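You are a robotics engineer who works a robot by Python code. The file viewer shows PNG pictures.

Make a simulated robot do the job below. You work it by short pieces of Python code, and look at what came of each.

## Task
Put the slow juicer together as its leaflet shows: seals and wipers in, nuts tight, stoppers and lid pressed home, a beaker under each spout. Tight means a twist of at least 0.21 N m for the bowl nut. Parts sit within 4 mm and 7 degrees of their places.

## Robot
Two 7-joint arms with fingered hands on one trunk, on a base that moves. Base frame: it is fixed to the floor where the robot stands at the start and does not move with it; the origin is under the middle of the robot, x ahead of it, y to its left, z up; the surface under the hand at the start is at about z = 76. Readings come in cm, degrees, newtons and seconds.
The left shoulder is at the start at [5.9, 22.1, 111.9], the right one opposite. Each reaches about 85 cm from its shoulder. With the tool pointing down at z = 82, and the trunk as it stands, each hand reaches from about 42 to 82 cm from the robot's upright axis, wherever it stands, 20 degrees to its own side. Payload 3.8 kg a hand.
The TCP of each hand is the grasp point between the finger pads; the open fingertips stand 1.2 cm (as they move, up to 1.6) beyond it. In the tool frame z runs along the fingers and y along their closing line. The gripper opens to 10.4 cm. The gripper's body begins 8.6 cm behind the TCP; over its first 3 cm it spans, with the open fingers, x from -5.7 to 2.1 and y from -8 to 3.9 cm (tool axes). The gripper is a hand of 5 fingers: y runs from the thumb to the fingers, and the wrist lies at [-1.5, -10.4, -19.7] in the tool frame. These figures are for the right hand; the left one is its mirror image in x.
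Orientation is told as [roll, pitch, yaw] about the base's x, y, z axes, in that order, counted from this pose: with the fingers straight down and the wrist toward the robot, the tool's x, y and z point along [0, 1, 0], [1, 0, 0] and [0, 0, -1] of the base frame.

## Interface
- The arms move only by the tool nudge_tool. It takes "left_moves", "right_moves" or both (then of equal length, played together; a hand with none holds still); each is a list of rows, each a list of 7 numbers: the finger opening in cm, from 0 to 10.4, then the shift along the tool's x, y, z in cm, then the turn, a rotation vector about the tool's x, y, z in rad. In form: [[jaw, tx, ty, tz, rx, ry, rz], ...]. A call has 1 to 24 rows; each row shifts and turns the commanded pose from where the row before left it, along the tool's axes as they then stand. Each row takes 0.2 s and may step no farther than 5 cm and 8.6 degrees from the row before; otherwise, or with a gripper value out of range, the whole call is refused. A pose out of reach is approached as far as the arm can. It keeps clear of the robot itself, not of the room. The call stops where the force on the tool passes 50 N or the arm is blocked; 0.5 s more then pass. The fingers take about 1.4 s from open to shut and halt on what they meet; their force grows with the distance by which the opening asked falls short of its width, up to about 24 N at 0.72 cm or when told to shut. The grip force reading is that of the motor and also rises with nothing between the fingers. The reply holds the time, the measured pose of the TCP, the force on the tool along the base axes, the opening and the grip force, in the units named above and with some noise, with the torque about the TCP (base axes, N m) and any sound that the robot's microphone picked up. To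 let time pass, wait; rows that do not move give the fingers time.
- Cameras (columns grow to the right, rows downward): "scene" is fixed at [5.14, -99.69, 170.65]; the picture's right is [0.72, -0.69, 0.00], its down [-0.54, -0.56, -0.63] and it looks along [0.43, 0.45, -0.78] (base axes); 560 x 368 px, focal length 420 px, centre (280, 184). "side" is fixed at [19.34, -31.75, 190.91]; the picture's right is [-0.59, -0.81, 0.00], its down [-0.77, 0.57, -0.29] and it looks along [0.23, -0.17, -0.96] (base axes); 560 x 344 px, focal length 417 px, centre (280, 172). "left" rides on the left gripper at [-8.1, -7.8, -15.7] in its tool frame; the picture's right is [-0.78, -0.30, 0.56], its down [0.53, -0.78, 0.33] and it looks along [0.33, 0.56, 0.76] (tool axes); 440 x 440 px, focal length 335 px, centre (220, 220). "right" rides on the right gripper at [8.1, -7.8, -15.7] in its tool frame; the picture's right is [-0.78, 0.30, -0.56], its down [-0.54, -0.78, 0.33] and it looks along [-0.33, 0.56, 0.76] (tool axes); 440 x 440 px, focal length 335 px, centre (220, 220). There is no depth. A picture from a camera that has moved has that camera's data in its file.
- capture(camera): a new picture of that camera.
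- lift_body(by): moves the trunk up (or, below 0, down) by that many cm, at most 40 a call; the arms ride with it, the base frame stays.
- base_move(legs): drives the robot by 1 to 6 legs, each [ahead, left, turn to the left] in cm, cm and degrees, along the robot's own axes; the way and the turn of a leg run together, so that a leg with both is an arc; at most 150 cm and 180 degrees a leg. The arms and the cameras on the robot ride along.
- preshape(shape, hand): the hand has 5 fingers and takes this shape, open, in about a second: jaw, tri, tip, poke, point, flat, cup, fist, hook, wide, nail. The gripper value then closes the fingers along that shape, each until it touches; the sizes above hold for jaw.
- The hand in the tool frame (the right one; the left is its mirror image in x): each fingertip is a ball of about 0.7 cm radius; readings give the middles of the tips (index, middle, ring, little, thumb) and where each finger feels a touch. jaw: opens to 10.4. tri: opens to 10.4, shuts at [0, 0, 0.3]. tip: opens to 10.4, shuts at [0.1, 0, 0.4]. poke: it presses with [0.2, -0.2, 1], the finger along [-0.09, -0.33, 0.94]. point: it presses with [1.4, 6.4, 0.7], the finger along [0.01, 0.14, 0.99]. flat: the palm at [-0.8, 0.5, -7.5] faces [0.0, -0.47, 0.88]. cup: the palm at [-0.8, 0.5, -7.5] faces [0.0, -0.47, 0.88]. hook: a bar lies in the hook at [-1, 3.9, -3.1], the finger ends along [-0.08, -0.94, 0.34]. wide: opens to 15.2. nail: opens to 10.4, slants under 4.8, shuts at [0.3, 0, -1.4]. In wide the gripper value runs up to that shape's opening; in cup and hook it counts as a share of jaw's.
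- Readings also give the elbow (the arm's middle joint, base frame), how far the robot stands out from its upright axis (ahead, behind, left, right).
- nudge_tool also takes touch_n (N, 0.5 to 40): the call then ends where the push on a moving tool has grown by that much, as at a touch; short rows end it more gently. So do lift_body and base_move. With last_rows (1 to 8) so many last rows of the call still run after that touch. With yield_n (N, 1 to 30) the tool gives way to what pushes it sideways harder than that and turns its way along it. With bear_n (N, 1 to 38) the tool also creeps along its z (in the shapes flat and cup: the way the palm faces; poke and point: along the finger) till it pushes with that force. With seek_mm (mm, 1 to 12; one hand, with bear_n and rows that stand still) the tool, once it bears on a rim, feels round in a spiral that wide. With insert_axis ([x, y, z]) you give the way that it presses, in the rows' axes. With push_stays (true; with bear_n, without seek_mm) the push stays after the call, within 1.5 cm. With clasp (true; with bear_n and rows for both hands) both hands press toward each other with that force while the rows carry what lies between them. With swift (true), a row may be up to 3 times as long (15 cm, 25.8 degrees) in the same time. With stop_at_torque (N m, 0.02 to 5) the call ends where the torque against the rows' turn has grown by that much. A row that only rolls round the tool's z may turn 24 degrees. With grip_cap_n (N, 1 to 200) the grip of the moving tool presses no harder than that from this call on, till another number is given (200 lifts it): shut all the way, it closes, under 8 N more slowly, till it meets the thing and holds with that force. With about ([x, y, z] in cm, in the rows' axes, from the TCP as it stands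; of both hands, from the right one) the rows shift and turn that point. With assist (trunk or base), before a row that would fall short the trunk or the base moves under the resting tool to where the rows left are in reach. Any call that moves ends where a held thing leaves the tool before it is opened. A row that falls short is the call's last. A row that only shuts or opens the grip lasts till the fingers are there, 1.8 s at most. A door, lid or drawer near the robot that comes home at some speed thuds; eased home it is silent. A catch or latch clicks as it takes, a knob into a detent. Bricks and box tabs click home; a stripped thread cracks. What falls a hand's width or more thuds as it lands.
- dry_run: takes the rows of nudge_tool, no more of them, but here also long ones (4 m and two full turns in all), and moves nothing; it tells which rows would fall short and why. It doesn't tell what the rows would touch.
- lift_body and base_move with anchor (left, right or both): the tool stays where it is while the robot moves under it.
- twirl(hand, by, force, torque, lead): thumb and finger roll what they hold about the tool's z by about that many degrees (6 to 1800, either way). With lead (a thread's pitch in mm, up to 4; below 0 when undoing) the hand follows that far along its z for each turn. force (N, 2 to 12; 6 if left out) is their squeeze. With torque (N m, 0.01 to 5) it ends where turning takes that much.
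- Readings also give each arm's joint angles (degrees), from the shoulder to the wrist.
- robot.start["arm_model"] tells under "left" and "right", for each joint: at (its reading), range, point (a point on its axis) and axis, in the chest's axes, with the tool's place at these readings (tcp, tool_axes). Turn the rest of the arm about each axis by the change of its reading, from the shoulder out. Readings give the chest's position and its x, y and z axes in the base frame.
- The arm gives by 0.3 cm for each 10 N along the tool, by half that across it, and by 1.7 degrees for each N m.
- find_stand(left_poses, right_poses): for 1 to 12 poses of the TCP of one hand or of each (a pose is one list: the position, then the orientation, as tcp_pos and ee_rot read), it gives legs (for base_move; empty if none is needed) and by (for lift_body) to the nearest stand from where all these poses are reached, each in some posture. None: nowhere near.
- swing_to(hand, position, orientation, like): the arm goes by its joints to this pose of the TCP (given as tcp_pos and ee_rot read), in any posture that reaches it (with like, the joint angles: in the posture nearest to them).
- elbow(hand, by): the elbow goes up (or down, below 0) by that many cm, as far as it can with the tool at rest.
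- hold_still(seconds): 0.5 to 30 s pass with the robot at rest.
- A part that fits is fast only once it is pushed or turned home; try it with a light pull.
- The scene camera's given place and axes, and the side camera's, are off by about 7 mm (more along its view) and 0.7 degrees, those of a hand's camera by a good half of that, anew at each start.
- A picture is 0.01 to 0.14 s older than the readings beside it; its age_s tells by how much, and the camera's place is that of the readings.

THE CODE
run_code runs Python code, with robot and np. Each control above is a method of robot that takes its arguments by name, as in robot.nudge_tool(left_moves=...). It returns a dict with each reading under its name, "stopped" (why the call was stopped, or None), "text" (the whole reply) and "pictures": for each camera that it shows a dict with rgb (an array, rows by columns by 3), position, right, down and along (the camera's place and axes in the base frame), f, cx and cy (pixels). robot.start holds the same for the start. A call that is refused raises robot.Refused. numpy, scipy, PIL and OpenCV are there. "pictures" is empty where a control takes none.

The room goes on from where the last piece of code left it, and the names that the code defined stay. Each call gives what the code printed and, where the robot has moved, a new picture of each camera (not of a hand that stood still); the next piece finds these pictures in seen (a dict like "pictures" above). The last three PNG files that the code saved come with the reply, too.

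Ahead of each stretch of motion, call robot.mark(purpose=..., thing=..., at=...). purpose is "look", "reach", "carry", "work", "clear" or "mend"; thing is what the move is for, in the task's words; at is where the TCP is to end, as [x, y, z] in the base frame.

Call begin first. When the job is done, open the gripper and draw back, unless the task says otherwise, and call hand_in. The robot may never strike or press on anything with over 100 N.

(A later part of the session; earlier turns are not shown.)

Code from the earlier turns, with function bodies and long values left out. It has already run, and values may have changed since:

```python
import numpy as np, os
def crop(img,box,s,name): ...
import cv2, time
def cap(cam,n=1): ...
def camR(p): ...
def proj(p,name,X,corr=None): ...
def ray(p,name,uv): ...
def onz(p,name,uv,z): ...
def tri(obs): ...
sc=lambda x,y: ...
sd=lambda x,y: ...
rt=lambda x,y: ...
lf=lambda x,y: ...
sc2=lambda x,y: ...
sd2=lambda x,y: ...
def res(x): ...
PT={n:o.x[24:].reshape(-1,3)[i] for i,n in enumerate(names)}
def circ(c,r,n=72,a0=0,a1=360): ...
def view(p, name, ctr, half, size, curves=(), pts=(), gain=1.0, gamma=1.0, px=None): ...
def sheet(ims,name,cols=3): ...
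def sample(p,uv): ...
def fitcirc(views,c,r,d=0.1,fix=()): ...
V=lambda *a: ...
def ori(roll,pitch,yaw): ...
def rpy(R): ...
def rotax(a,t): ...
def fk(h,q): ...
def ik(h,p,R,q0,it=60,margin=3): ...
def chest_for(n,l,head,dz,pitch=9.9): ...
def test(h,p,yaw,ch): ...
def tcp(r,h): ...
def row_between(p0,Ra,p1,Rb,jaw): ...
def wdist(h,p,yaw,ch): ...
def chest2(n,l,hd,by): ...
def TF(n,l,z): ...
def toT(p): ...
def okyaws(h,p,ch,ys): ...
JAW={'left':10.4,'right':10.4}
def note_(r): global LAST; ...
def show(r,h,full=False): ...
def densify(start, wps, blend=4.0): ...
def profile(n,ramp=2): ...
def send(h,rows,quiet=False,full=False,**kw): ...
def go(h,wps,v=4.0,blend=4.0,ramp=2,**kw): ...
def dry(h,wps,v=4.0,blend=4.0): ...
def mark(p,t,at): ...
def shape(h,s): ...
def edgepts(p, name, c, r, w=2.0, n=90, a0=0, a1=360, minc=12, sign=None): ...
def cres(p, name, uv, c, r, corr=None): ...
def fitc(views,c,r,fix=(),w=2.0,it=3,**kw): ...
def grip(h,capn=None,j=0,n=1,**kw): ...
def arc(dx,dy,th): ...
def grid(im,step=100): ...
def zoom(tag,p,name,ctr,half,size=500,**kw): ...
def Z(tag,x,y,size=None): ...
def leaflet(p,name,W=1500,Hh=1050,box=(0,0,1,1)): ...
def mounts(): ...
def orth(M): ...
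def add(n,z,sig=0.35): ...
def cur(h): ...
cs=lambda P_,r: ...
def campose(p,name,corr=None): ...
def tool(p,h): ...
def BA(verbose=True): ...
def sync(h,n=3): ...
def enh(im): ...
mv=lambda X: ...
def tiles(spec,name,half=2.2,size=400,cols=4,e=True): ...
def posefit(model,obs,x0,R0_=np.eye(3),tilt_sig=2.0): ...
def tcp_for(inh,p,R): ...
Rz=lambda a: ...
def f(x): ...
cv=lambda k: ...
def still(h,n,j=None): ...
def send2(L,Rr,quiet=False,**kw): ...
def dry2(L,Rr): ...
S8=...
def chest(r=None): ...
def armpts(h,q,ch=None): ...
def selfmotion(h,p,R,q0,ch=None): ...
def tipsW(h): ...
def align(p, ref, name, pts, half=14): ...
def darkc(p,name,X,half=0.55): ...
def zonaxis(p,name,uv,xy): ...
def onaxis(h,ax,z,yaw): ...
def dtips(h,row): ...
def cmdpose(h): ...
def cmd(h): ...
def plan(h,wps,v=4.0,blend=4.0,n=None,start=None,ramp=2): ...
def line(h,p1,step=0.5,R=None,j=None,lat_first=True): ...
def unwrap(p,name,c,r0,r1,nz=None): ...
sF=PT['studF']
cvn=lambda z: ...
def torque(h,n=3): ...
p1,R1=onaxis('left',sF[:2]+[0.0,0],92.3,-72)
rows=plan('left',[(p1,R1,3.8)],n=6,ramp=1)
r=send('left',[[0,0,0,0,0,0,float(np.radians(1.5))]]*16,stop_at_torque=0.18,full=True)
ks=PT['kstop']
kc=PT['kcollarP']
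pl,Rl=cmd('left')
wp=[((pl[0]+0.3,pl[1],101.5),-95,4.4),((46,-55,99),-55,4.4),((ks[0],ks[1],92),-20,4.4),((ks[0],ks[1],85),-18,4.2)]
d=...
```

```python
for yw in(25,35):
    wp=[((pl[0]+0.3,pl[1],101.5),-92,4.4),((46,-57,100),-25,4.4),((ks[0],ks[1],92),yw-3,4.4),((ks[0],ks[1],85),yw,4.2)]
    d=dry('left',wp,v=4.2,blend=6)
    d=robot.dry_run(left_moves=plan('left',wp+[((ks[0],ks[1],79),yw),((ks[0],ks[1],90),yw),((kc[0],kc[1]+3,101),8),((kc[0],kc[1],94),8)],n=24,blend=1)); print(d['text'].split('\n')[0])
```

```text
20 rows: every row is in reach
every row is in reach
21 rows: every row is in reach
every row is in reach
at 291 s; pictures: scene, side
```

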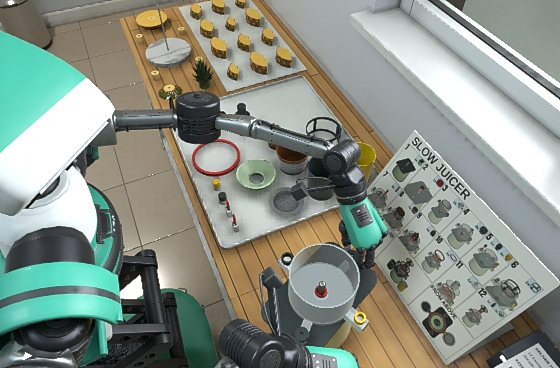

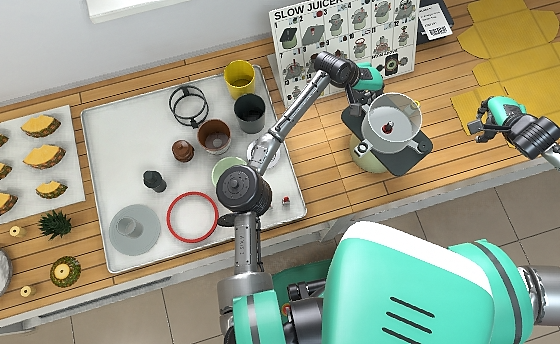

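```python
mark('clear','bowl nut',(46.4,-78.5,101.5))
r=send('left',[[4.4,0,0,0,0,0,0]],quiet=True)
mark('reach','black stopper',(ks[0],ks[1],79.0))
yw=26; wp=[((pl[0]+0.3,pl[1],101.5),-92,4.4),((46,-57,100),-25,4.4),((ks[0],ks[1],92),yw-3,4.4),((ks[0],ks[1],85),yw,4.0)]
r=go('left',wp,v=4.2,blend=6)
J9=sync('left',6); print(cur('left')[0],cmd('left')[0])
tiles([(J9,'left',PT[k]) for k in('kstop','ystop','wip1','wip2')],'a.png',half=3,size=400,e=False)
S10={c:cap(c,3) for c in['scene','side']}
sheet([zoom('x',S10['scene'],'scene',PT['shaft'],14,750),zoom('y',S10['side'],'side',PT['shaft'],14,750)],'b.png')
```

```text
t 297.6 stopped: None
  left pos [41.76, -38.51, 84.85] rot [0.2, -0.2, 25.9] F [0.0, -0.9, -0.2] T [-0.04, 0.0, 0.03] open 4.04 grip 0.0
   q [108.0, 52.2, -113.5, 141.9, 55.7, -104.7, 140.2] elbow [41.98, -11.9, 113.12]
   | left joints allow a turn about the tool's z of: [0.0, -30.0]
[ 41.8  -38.5   84.86] [ 41.82 -38.52  84.9 ]
at 298 s; pictures: scene, left, side, a.png, b.png
```

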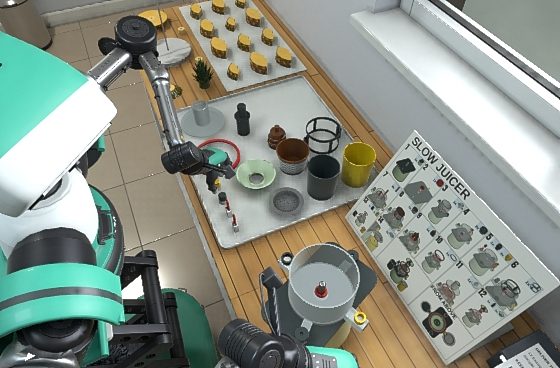

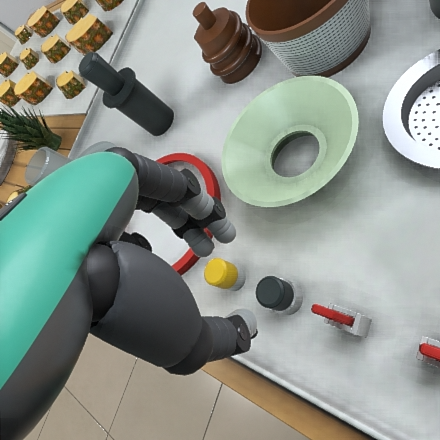

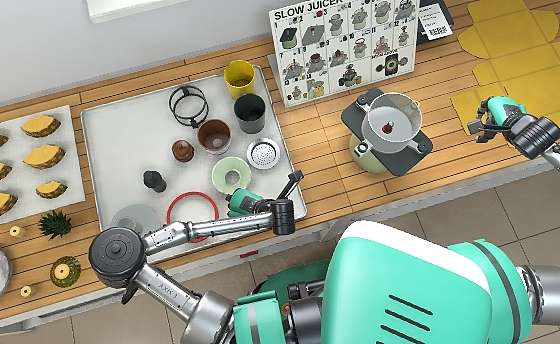

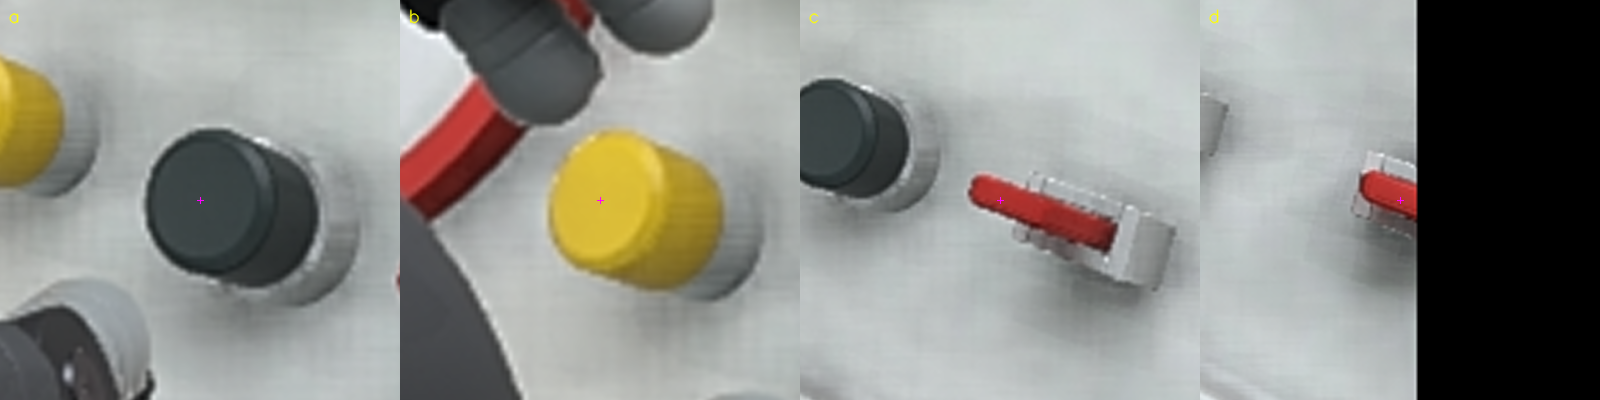

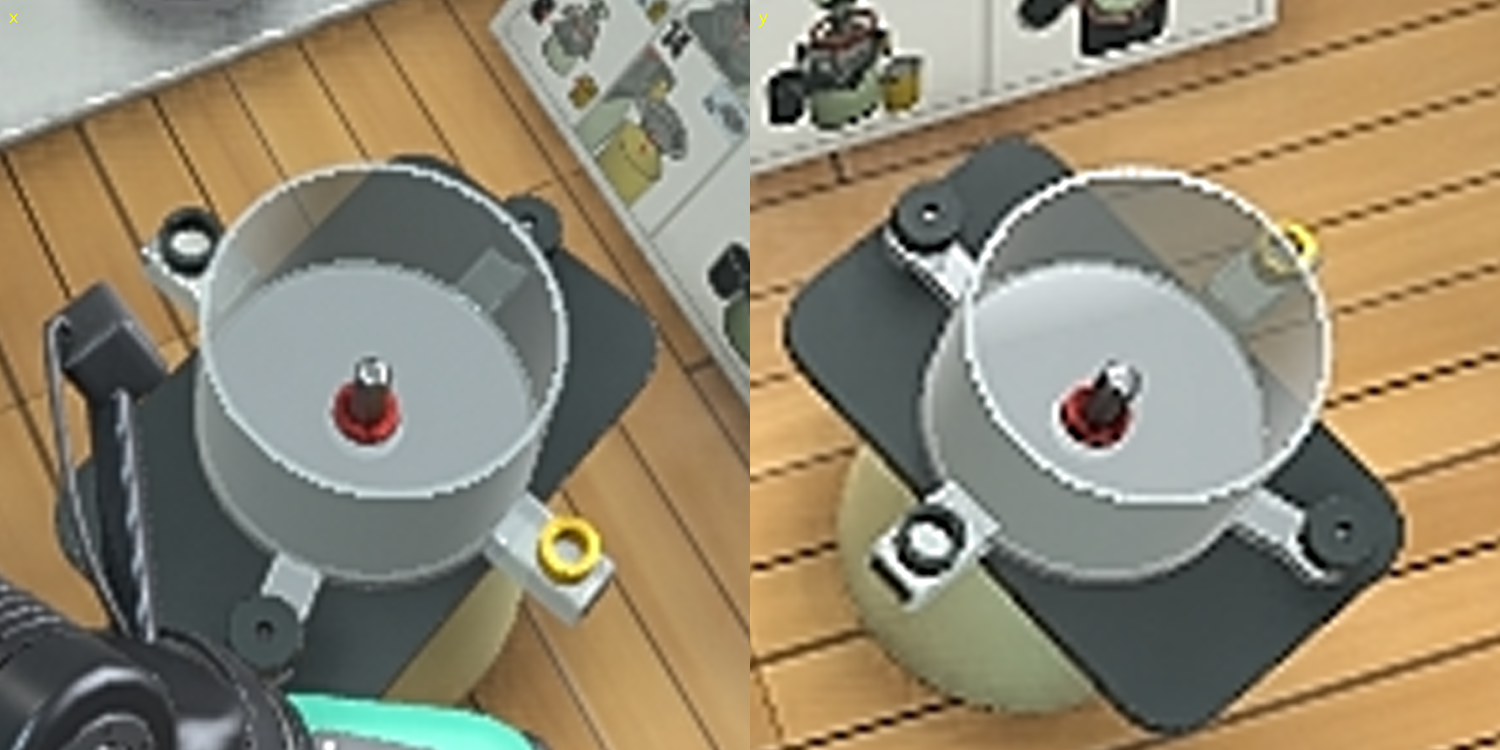

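```python
def shift2(a,b,name,X,half):
    A=view(a,name,X,half,200).astype(np.float32).mean(-1); B=view(b,name,X,half,200).astype(np.float32).mean(-1); Wm=np.eye(2,3,dtype=np.float32)
    _,Wm=cv2.findTransformECC(A,B,Wm,cv2.MOTION_TRANSLATION,(3,100,1e-5),None,5); return Wm[:,2]*2*half/200
for c in('scene','side'): print(c,[shift2(S8[c],S10[c],c,X,2) for X in(PT['shaft'],PT['ycollarP'],(48,-84.5,89.8))])
add('kstop',Z('a',206,201),0.3); add('ystop',Z('b',204,200),0.3); add('wip1',Z('c',206,197),0.4)
BA(verbose=['kstop','ystop','wip1','wip2'])
ks=PT['kstop']
r=send('left',plan('left',[((ks[0],ks[1],78.95),yw,3.8)],v=2.0)+[[0,0,0,0,0,0,0]],grip_cap_n=200,full=True)
J10=sync('left',4)
sheet([zoom('a',J10,'left',ks,3.5,700,curves=[circ(ks,1.05)],pts=tipsW('left'),gamma=0.7)],'a.png')
```

```text
scene [array([-0.01, -0.12], dtype=float32), array([-0.09, -0.01], dtype=float32), array([-0.  , -0.01], dtype=float32)]
side [array([-0.13,  0.02], dtype=float32), array([-0.04,  0.06], dtype=float32), array([ 0.01, -0.  ], dtype=float32)]
scene [-0.03 -0.05  0.83 -0.03 -0.12 -0.12] +- [0.27 0.29 0.28 0.15 0.15 0.16]
side [ 0.08  0.07 -0.73  0.05  0.05  0.04] +- [0.4  0.41 0.22 0.21 0.19 0.09]
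right [-0.03  0.2  -0.52 -0.07  0.13 -0.04] +- [0.09 0.07 0.11 0.1  0.12 0.07]
left [ 0.08  0.24  0.29 -0.35 -0.28  0.09] +- [0.08 0.06 0.12 0.12 0.11 0.09]
ystop [ 43.49 -33.92  79.39] [0.06 0.08 0.17] [('sc', [-0.2, -0.0]), ('si', [0.3, -0.2]), ('ri', [0.2, -0.5]), ('ri', [-0.2, -0.1]), ('le', [0.0, -0.0])]
kstop [ 41.84 -38.56  79.3 ] [0.06 0.06 0.17] [('sc', [-0.1, 0.0]), ('si', [0.1, 0.2]), ('ri', [-0.1, 0.3]), ('ri', [0.0, 0.2]), ('le', [-0.1, -0.1])]
wip1 [ 40.24 -43.24  82.54] [0.05 0.05 0.17] [('sc', [0.4, 0.5]), ('si', [-0.5, -0.6]), ('ri', [-0.1, 0.2]), ('ri', [0.1, 0.0]), ('le', [-0.0, 0.1])]
wip2 [ 38.51 -48.01  82.73] [0.08 0.05 0.22] [('sc', [0.4, -0.1]), ('si', [0.2, -0.8]), ('ri', [-0.3, 0.3]), ('ri', [0.0, -0.0])]
t 301.1 stopped: None
  left pos [41.81, -38.56, 78.86] rot [0.1, -0.2, 25.8] F [0.2, -0.9, 0.2] T [0.02, 0.0, -0.02] open 1.26 grip 23.3
   q [100.3, 49.4, -118.6, 137.3, 46.0, -101.0, 143.3] elbow [42.79, -13.01, 110.41]
   tips [[-0.85, 1.25, 0.34], [0.94, 1.18, 0.4], [2.51, -0.69, -6.06], [3.63, -0.72, -6.71], [-0.08, -1.56, 0.14]]
   | left_touch: [[-0.67, 0.87, 0.44], [0.59, 0.79, 0.44], -, -, [-0.08, -1.05, 0.21]]
   | left joints allow a turn about the tool's z of: [30.0, -40.0]
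at 301 s; pictures: scene, left, side, a.png
```

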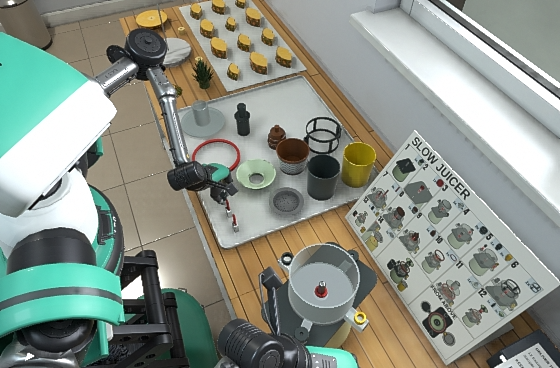

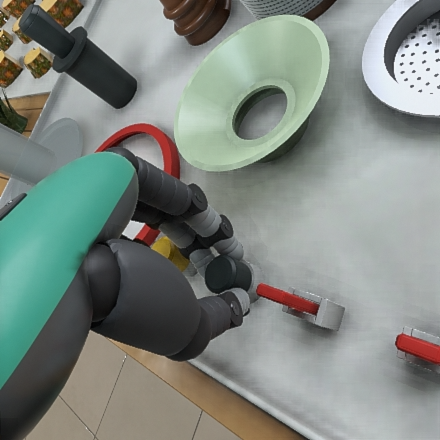

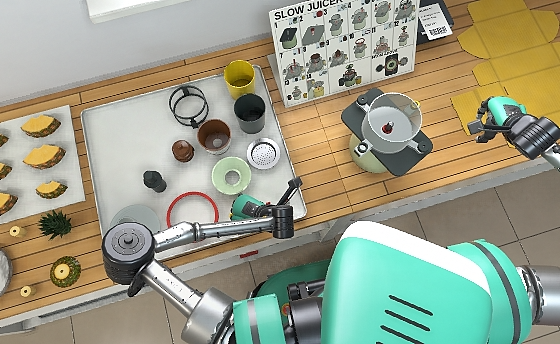

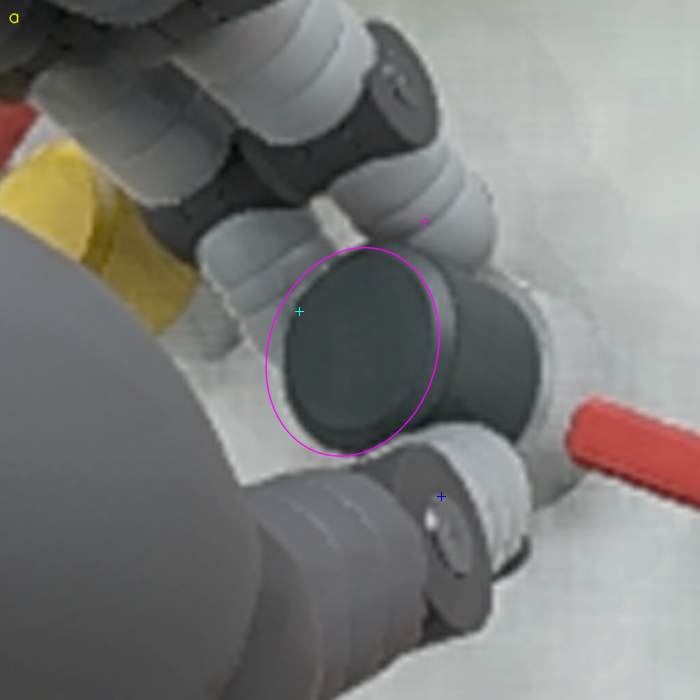

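```python
pl,Rl=cmd('left'); kc=PT['kcollarP']
wp=[((pl[0],pl[1],88),yw),((36,-64,99),10),((kc[0],kc[1],97.8),8)]
d=dry('left',wp,v=4,blend=4.5)
if d['text'].startswith('every'):
    mark('carry','black stopper',(kc[0],kc[1],94.5))
    r=go('left',wp,v=4,blend=4.5,full=True)
    J11=sync('left',6); pt,Rt=cur('left'); print(pt,rpy(Rt),cmd('left')[0]); S11={c:cap(c,3) for c in['scene','side']}
    sH=pt+Rt@np.array([0,-0.05,-0.4])
    sheet([zoom('a',J11,'left',sH-[0,0,2.5],4,750,curves=[circ(sH,0.9),circ(sH-[0,0,1.6],1.05),circ(kc,1.15),circ(kc,0.72)],gamma=0.7),zoom('b',S11['scene'],'scene',sH-[0,0,2.5],4,750,curves=[circ(sH,0.9),circ(kc,1.15)],gamma=0.7),
    zoom('c',J11,'left',PT['shaft'],2,750,pts=[PT['shaft']]),zoom('d',S11['side'],'side',sH-[0,0,2.5],4,750,curves=[circ(sH,0.9),circ(kc,1.15)],gamma=0.7)],'a.png',2)
```

```text
14 rows: every row is in reach
t 304.4 stopped: None
  left pos [35.41, -70.03, 97.85] rot [0.2, 0.1, 7.9] F [0.5, -0.4, 0.2] T [-0.01, 0.03, 0.0] open 1.26 grip 24.1
   q [118.7, -6.3, -96.8, 88.6, 78.8, -103.4, 123.2] elbow [37.2, -39.77, 121.14]
   tips [[-0.85, 1.25, 0.34], [0.9, 1.1, 0.38], [2.53, -0.39, -6.57], [3.76, -0.58, -7.12], [-0.01, -1.75, 0.2]]
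   | left_touch: [[-0.63, 0.88, 0.4], [0.59, 0.76, 0.5], -, -, [-0.05, -1.11, 0.27]]
   | left joints allow a turn about the tool's z of: [210.0, -50.0]
[ 35.46 -70.14  97.88] [0.19 0.09 7.9 ] [ 35.58 -69.94  97.8 ]
at 304 s; pictures: scene, left, side, a.png
```

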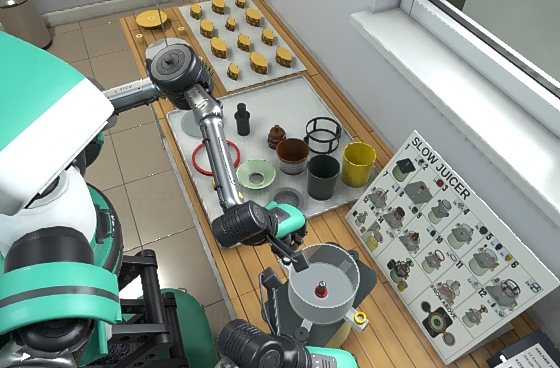

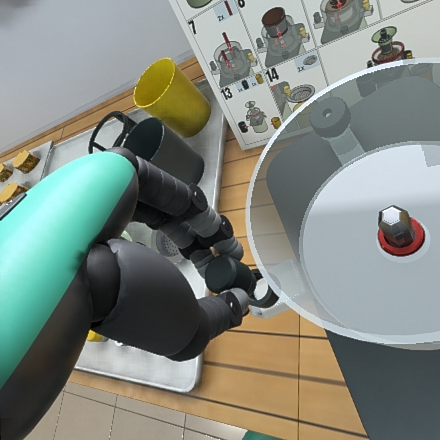

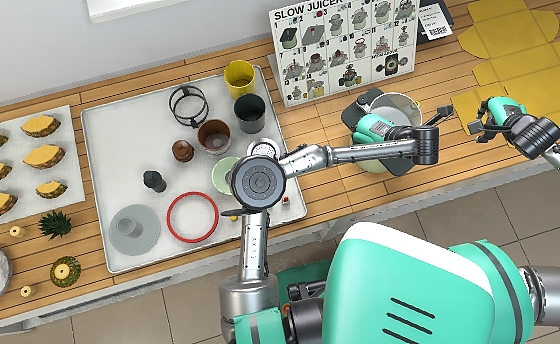

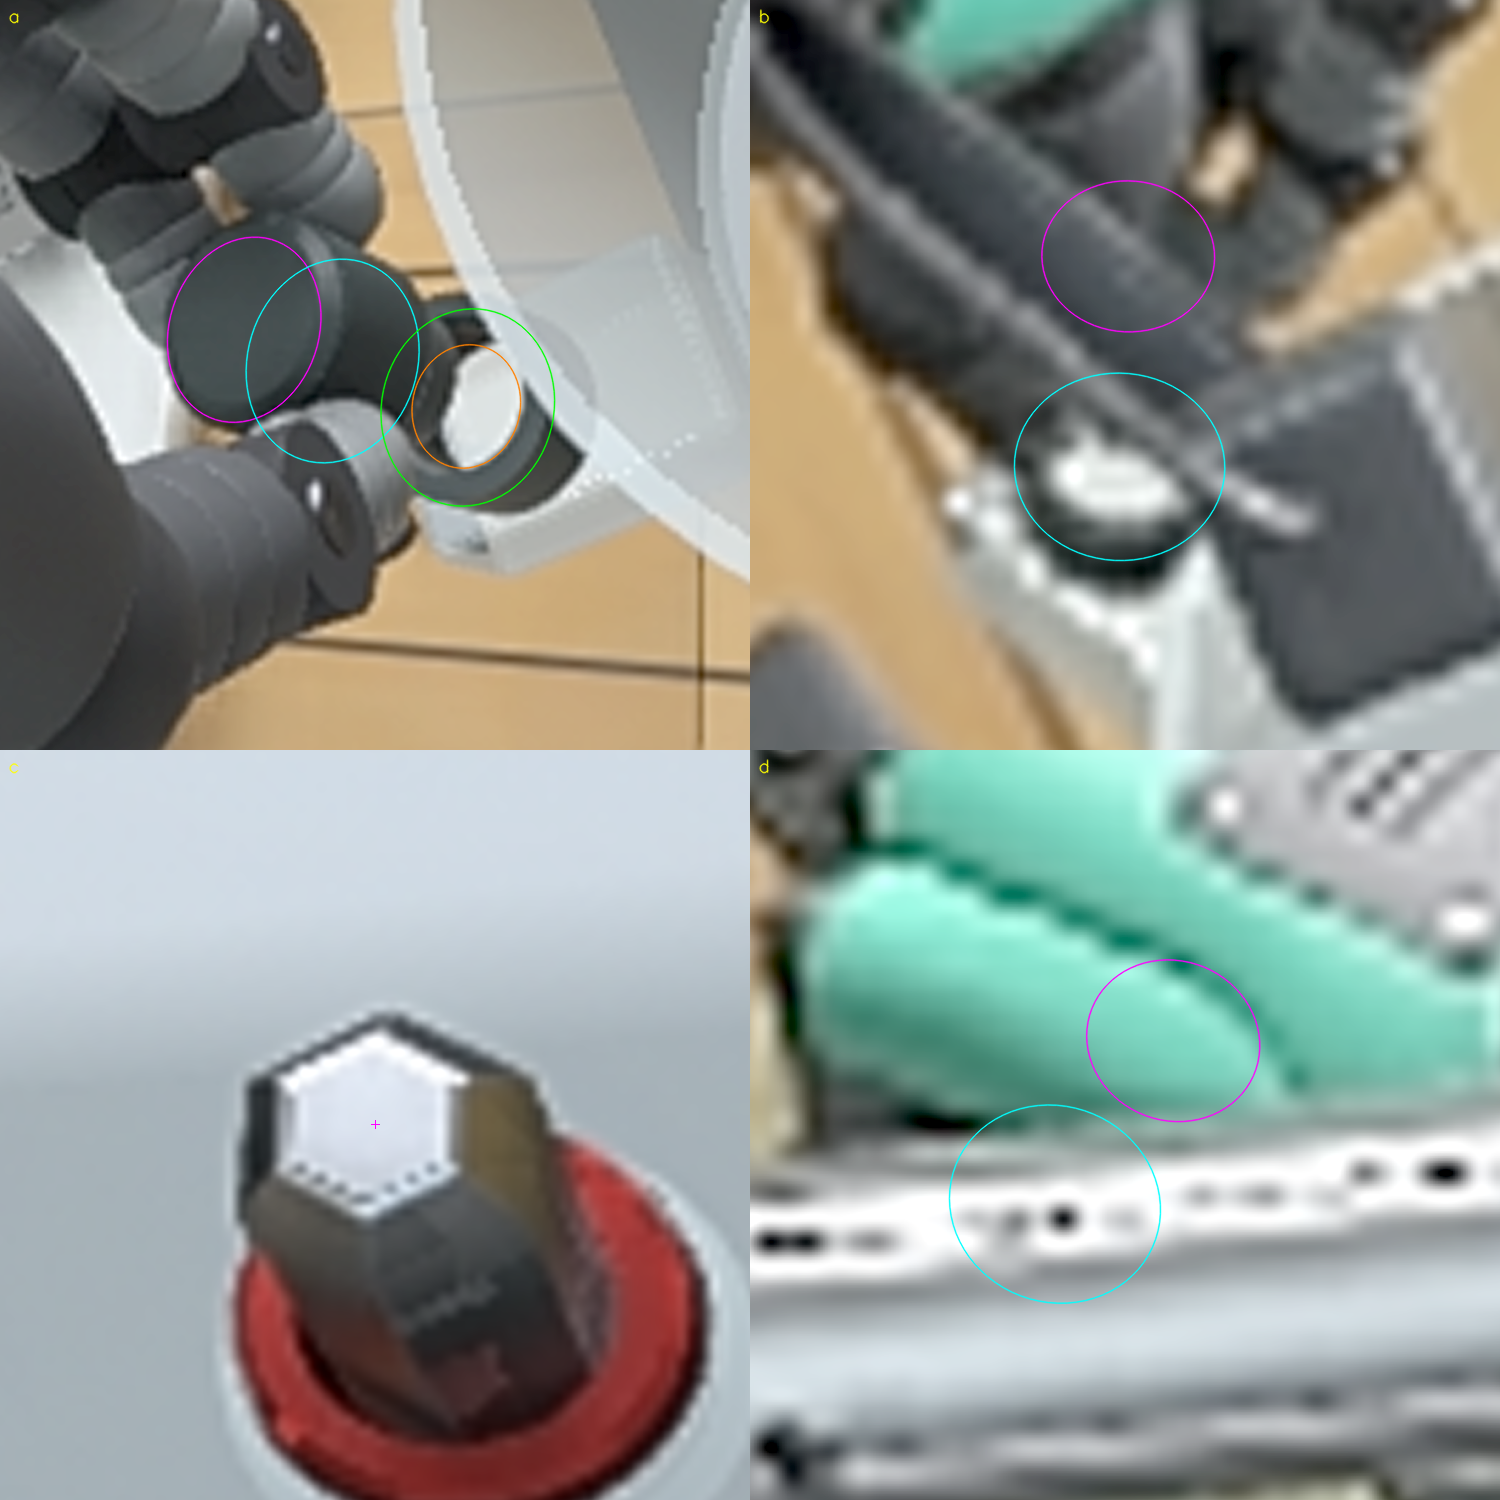

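```python
r=send('left',line('left',(35.6,-69.87,94.2),0.35,R=8),touch_n=5,full=True)
J12=sync('left',4); pt,Rt=cur('left'); print(pt,rpy(Rt),cmd('left')[0]); sH=pt+Rt@np.array([0,0,-0.4])
sheet([zoom('a',J12,'left',sH-[0,0,1.5],3.5,750,curves=[circ(sH,0.9),circ(sH-[0,0,1.6],1.05),circ(kc,1.15)],gamma=0.7)],'a.png',2)
```

```text
t 306.4 stopped: stopped in row 8 (left hand): the force on the tool changed by as much as was asked; the commanded pose now lies on the row's line, as far along as the tool got
  left pos [35.66, -69.77, 95.77] rot [-0.1, 0.0, 8.2] F [-1.1, 1.4, 8.7] T [-0.07, 0.04, -0.01] open 1.26 grip 24.1
   q [117.8, -5.8, -96.3, 90.1, 77.2, -104.2, 124.5] elbow [38.02, -39.82, 118.89]
   tips [[-0.85, 1.25, 0.34], [0.9, 1.1, 0.38], [2.53, -0.39, -6.57], [3.76, -0.58, -7.12], [0.03, -1.43, 0.23]]
   | left_touch: [[-0.7, 0.98, 0.39], [0.58, 0.77, 0.37], -, -, [-0.11, -1.11, 0.16]]
   | left joints allow a turn about the tool's z of: [220.0, -50.0]
   | stopped in row 8 (left hand): the force on the tool changed by as much as was asked; the commanded pose now lies on the row's line, as far along as the tool got
[ 35.64 -69.82  95.67] [0.07 0.03 8.19] [ 35.6  -69.86  95.7 ]
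at 306 s; pictures: scene, right, left, side, a.png
```

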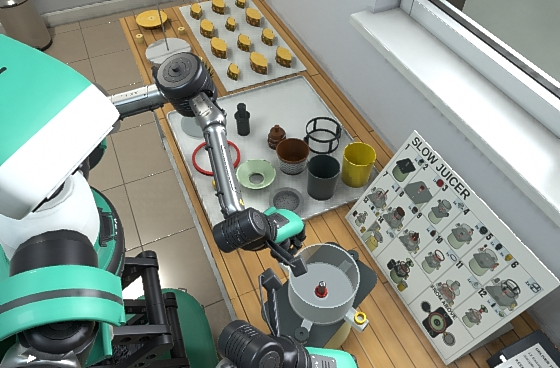

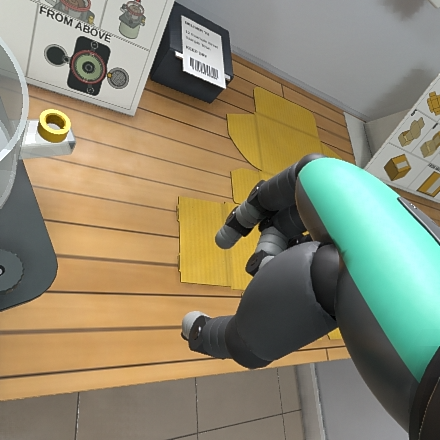

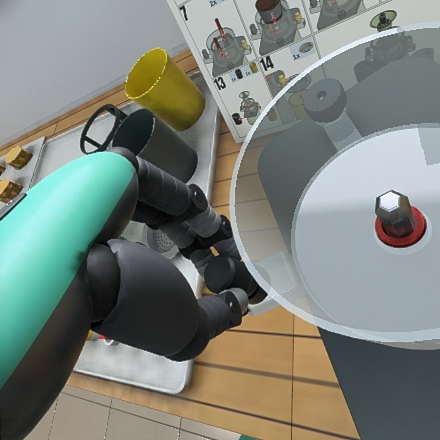

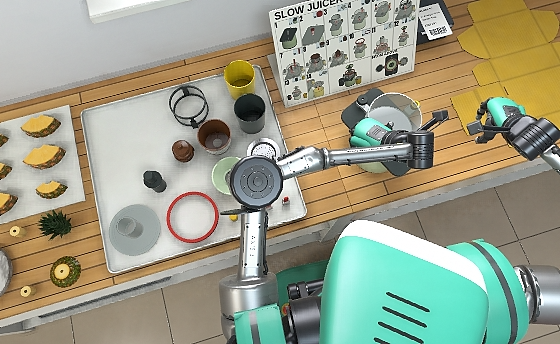

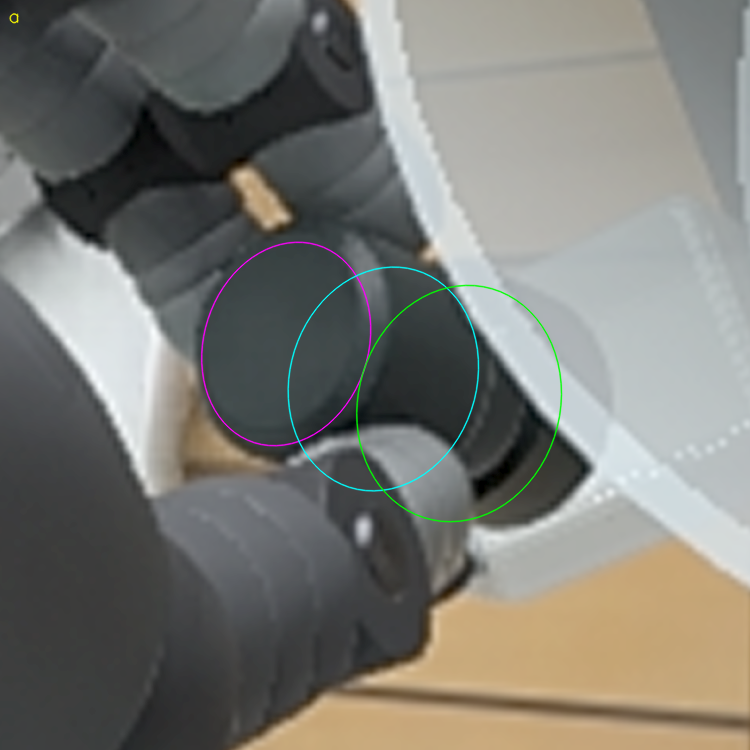

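```python
print(r['right_wrist_force'],r['right_tcp_pos'],r['chest position'])
mark('work','black stopper',(35.57,-69.85,94.5))
r=send('left',still('left',4),bear_n=20,seek_mm=3,full=True)
J13=sync('left',4); pt,Rt=cur('left'); print(pt,rpy(Rt),cmd('left')[0]); sH=pt+Rt@np.array([0,0,-0.4])
sheet([zoom('a',J13,'left',sH-[0,0,1.5],3.5,750,curves=[circ(sH,0.9),circ(sH-[0,0,1.6],1.05),circ(kc,1.15)],gamma=0.7)],'a.png',2)
```

```text
[-0.5, -0.3, -0.4] [22.11, -92.13, 100.59] [2.47, -41.52, 111.5]
t 310.4 stopped: stopped in row 4 (left hand): the held thing left the tool; the commanded pose is now the measured one
  left pos [36.25, -68.05, 94.3] rot [-1.0, -7.8, 9.6] F [-1.8, 21.5, 6.2] T [0.43, 0.04, -0.01] open 0.01 grip 24.1
   q [117.4, -6.3, -100.7, 95.0, 72.5, -106.4, 131.1] elbow [37.86, -40.04, 119.16]
   tips [[-0.82, -0.49, 0.03], [1.02, -0.87, -0.35], [2.53, -0.39, -6.57], [3.78, -0.64, -7.15], [-0.11, 1.9, -0.88]]
   | left_mean force: [0.95, 3.76, 6.33]
   | right_mean force: [-0.12, 0.05, 0.05]
   | left joints allow a turn about the tool's z of: [250.0, -60.0]
   | the left tool went since the first touch: [0.61, 1.73, -1.39]
   | heard: snap
   | stopped in row 4 (left hand): the held thing left the tool; the commanded pose is now the measured one
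[ 36.39 -68.11  94.26] [-1.05 -7.78  9.65] [ 36.33 -68.68  94.16]
at 311 s; pictures: scene, right, left, side, a.png
```

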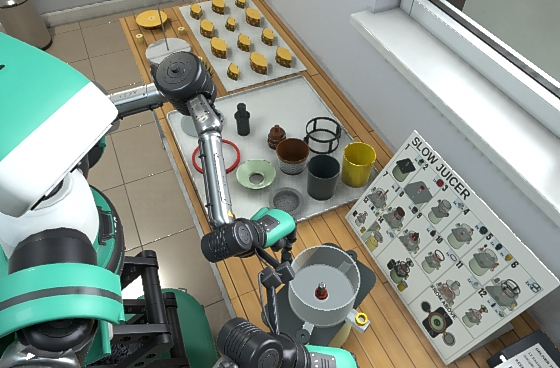

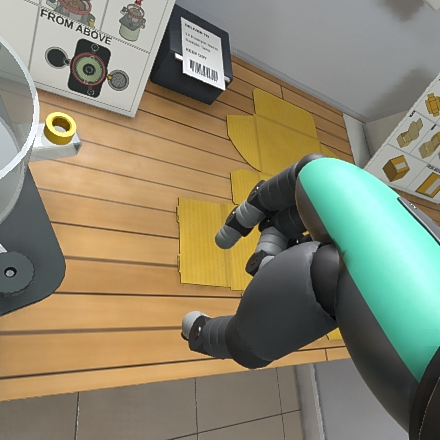

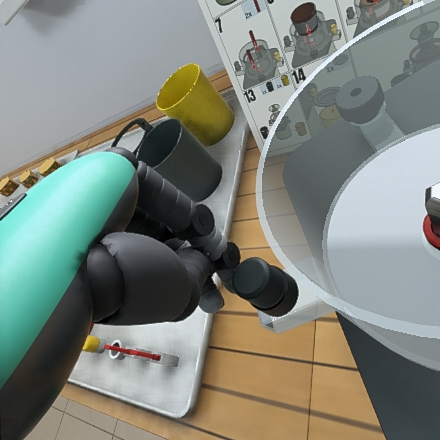

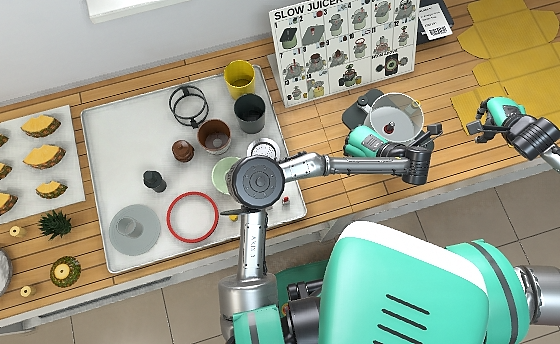

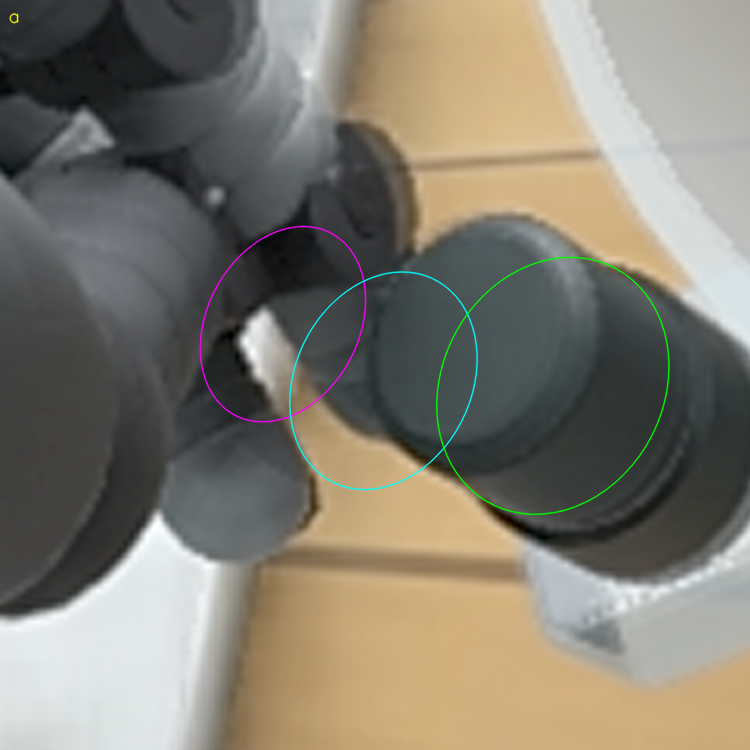

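```python
S12={c:cap(c,3) for c in['scene','side','right']}
for c in('scene','side'):
    for X in(PT['shaft'],PT['ycollarP'],(48,-84.5,89.8),(26.9,-82.8,92.5)):
        try: print(c,X,shift2(S10[c],S12[c],c,X,2.5))
        except Exception as e: print('x')
sheet([zoom('x',S10['scene'],'scene',PT['shaft']-[0,0,4],16,750),zoom('y',S12['scene'],'scene',PT['shaft']-[0,0,4],16,750),zoom('x',S10['side'],'side',PT['shaft']-[0,0,4],16,750),zoom('y',S12['side'],'side',PT['shaft']-[0,0,4],16,750)],'b.png',2)
print(r['text'])
```

```text
scene [ 36.21 -79.15  94.4 ] [0.01 0.3 ]
scene [ 36.84 -88.19  93.42] [0.23 0.21]
scene (48, -84.5, 89.8) [-0.01  0.  ]
scene (26.9, -82.8, 92.5) [0.28 0.35]
side [ 36.21 -79.15  94.4 ] [0.35 0.02]
side [ 36.84 -88.19  93.42] [ 0.28 -0.15]
side (48, -84.5, 89.8) [-0.02  0.05]
side (26.9, -82.8, 92.5) [0.6  0.27]
t: 310.4
left_tcp_pos: [36.25, -68.05, 94.3]
left_ee_rot: [-1.0, -7.8, 9.6]
left_wrist_force: [-1.8, 21.5, 6.2]
left_mean force: [0.95, 3.76, 6.33]
left_ft_torque: [0.43, 0.04, -0.01]
left_opening: 0.01
left_finger_force: 24.1
left_shape: tri
left_fingertips: [[-0.82, -0.49, 0.03], [1.02, -0.87, -0.35], [2.53, -0.39, -6.57], [3.78, -0.64, -7.15], [-0.11, 1.9, -0.88]]
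left_joint angles: [117.4, -6.3, -100.7, 95.0, 72.5, -106.4, 131.1]
left_elbow: [37.86, -40.04, 119.16]
right_tcp_pos: [22.03, -92.05, 100.97]
right_ee_rot: [0.1, -0.1, -45.1]
right_wrist_force: [0.5, -0.3, -0.2]
right_mean force: [-0.12, 0.05, 0.05]
right_ft_torque: [0.03, 0.02, 0.02]
right_opening: 4.33
right_finger_force: 0.1
right_shape: tip
right_fingertips: [[-0.09, 2.79, 0.36], [-0.93, -0.52, -4.73], [-2.5, -0.7, -5.46], [-3.67, -0.83, -6.22], [0.01, -2.98, 0.29]]
right_joint angles: [73.2, 106.0, -46.7, 134.6, 77.3, -74.7, 55.5]
right_elbow: [-18.7, -87.94, 115.99]
left joints allow a turn about the tool's z of: [250.0, -60.0]
the left tool went since the first touch: [0.61, 1.73, -1.39]
trunk travel left (down, up): [-19.4, 26.2]
robot x, y, heading: [0.62, -40.46, -24.2]
stands out: [47.2, 38.3, 31.7, 57.9]
chest position: [2.34, -41.36, 112.07]
chest axes: [[0.8962, -0.4061, -0.1786], [0.4125, 0.9109, -0.0015], [0.1633, -0.0724, 0.9839]]
heard: snap
stopped in row 4 (left hand): the held thing left the tool; the commanded pose is now the measured one
at 311 s; pictures: b.png
```

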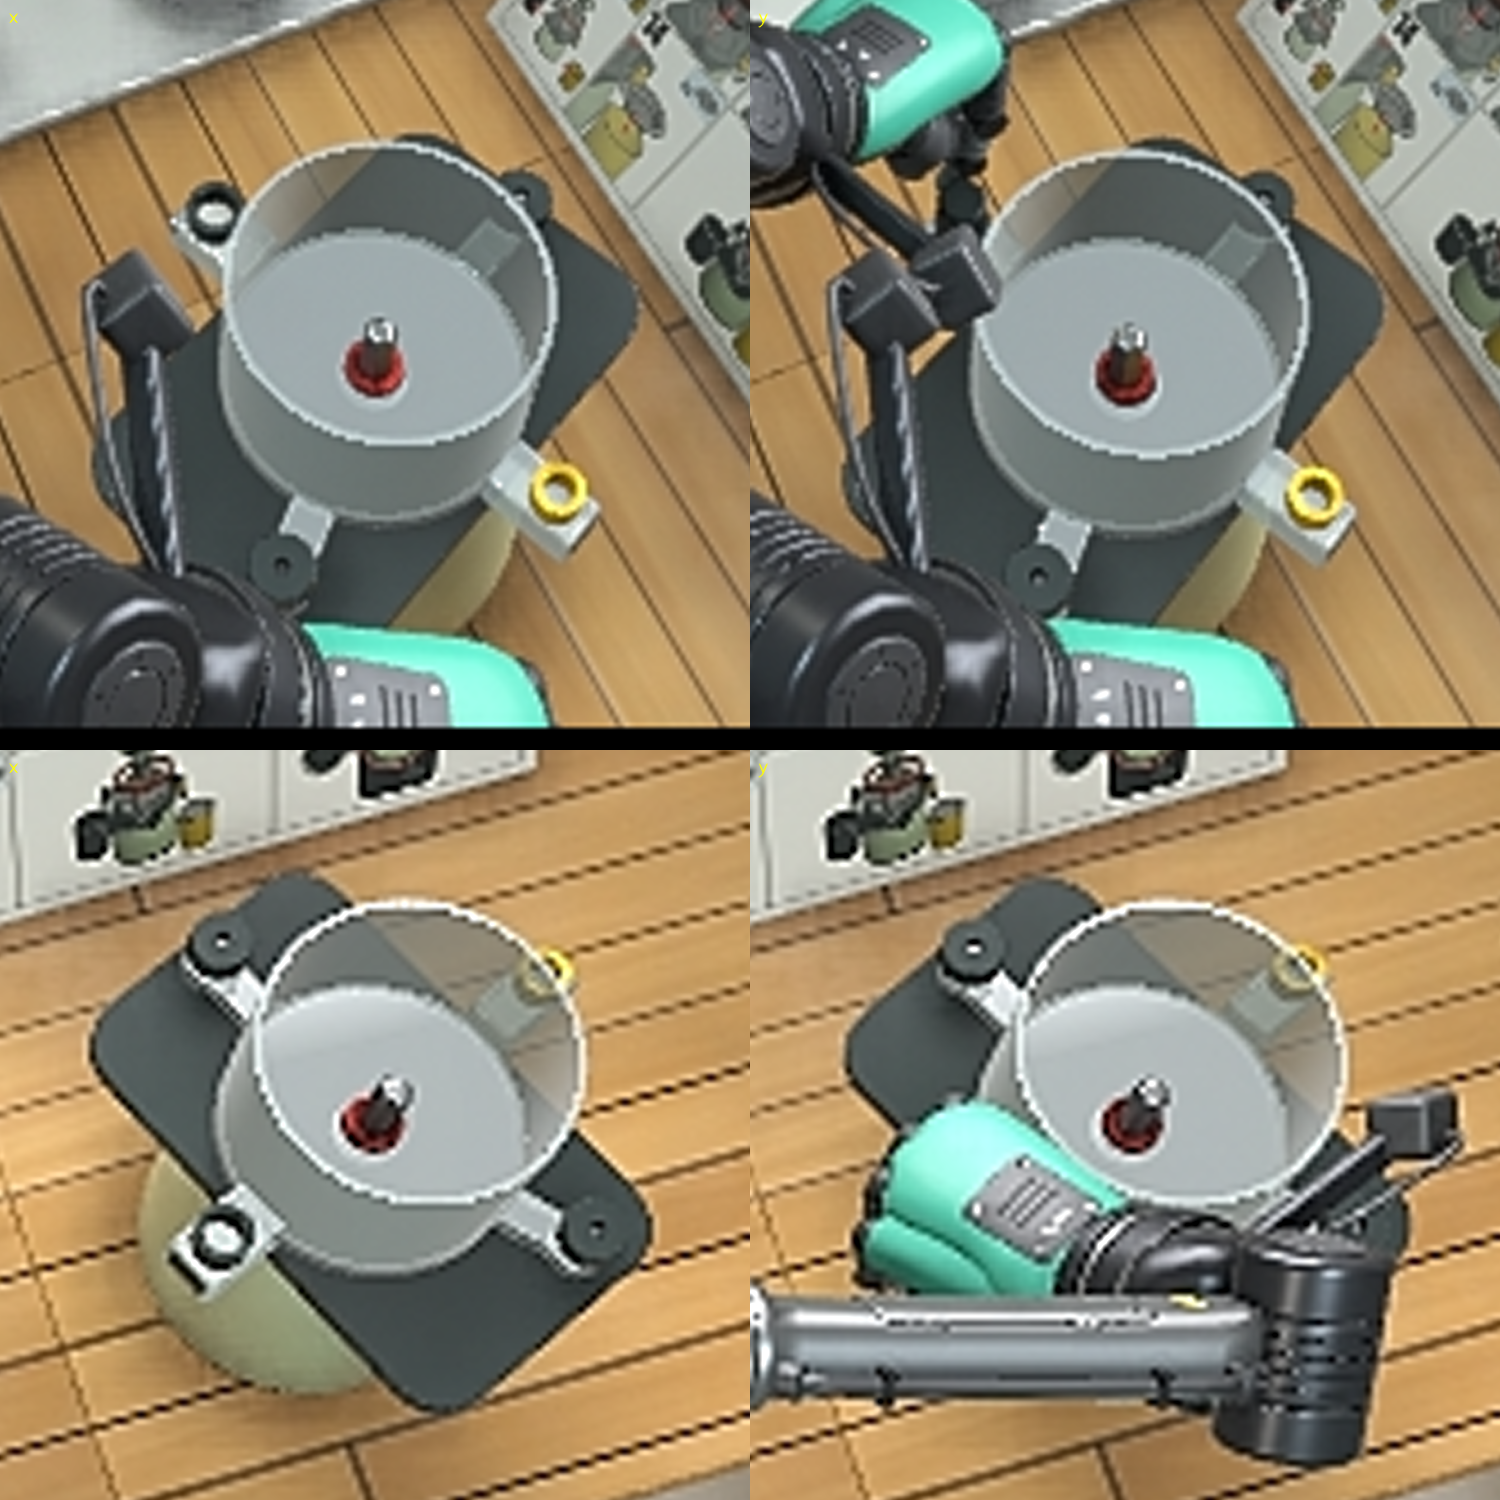

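```python
mark('mend','black stopper',(36.5,-66,99))
pl,Rl=cmd('left')
r=go('left',[((pl[0],pl[1]+1.8,94.6),Rl,0),((36.5,-66.3,99),ori(0,0,5),3.5)],v=1.8,blend=1,full=True)
J14=sync('left',6); S13={c:cap(c,3) for c in['scene','side']}; K10=sync('right',4)
print(cur('left')[0],cmd('left')[0],r['chest position'])
kt=kc+[0,-0.35,1.6]
tiles([(J14,'left',kt),(S13['scene'],'scene',kt),(S13['side'],'side',kt),(J14,'left',PT['shaft']),(S13['scene'],'scene',PT['shaft']),(S13['side'],'side',PT['shaft']),(K10,'right',PT['ycollarP']),(S13['scene'],'scene',PT['ycollarP']),(S13['side'],'side',PT['ycollarP'])],'a.png',half=2.5,size=500,cols=3,e=False)
```

```text
t 313.3 stopped: None
  left pos [36.43, -66.22, 99.01] rot [0.0, -0.2, 5.2] F [-0.5, 0.1, -0.4] T [-0.05, -0.02, -0.01] open 3.32 grip 0.1
   q [121.9, 2.4, -95.5, 99.7, 79.8, -103.4, 122.7] elbow [39.03, -35.48, 122.06]
   tips [[-0.86, 2.47, 0.42], [0.91, 2.48, 0.33], [2.52, -0.68, -5.6], [3.64, -0.82, -6.2], [0.01, -2.5, 0.27]]
   | left joints allow a turn about the tool's z of: [260.0, -80.0]
[ 36.41 -66.24  98.98] [ 36.5  -66.31  99.  ] [2.33, -41.44, 112.23]
at 313 s; pictures: scene, left, side, a.png
```

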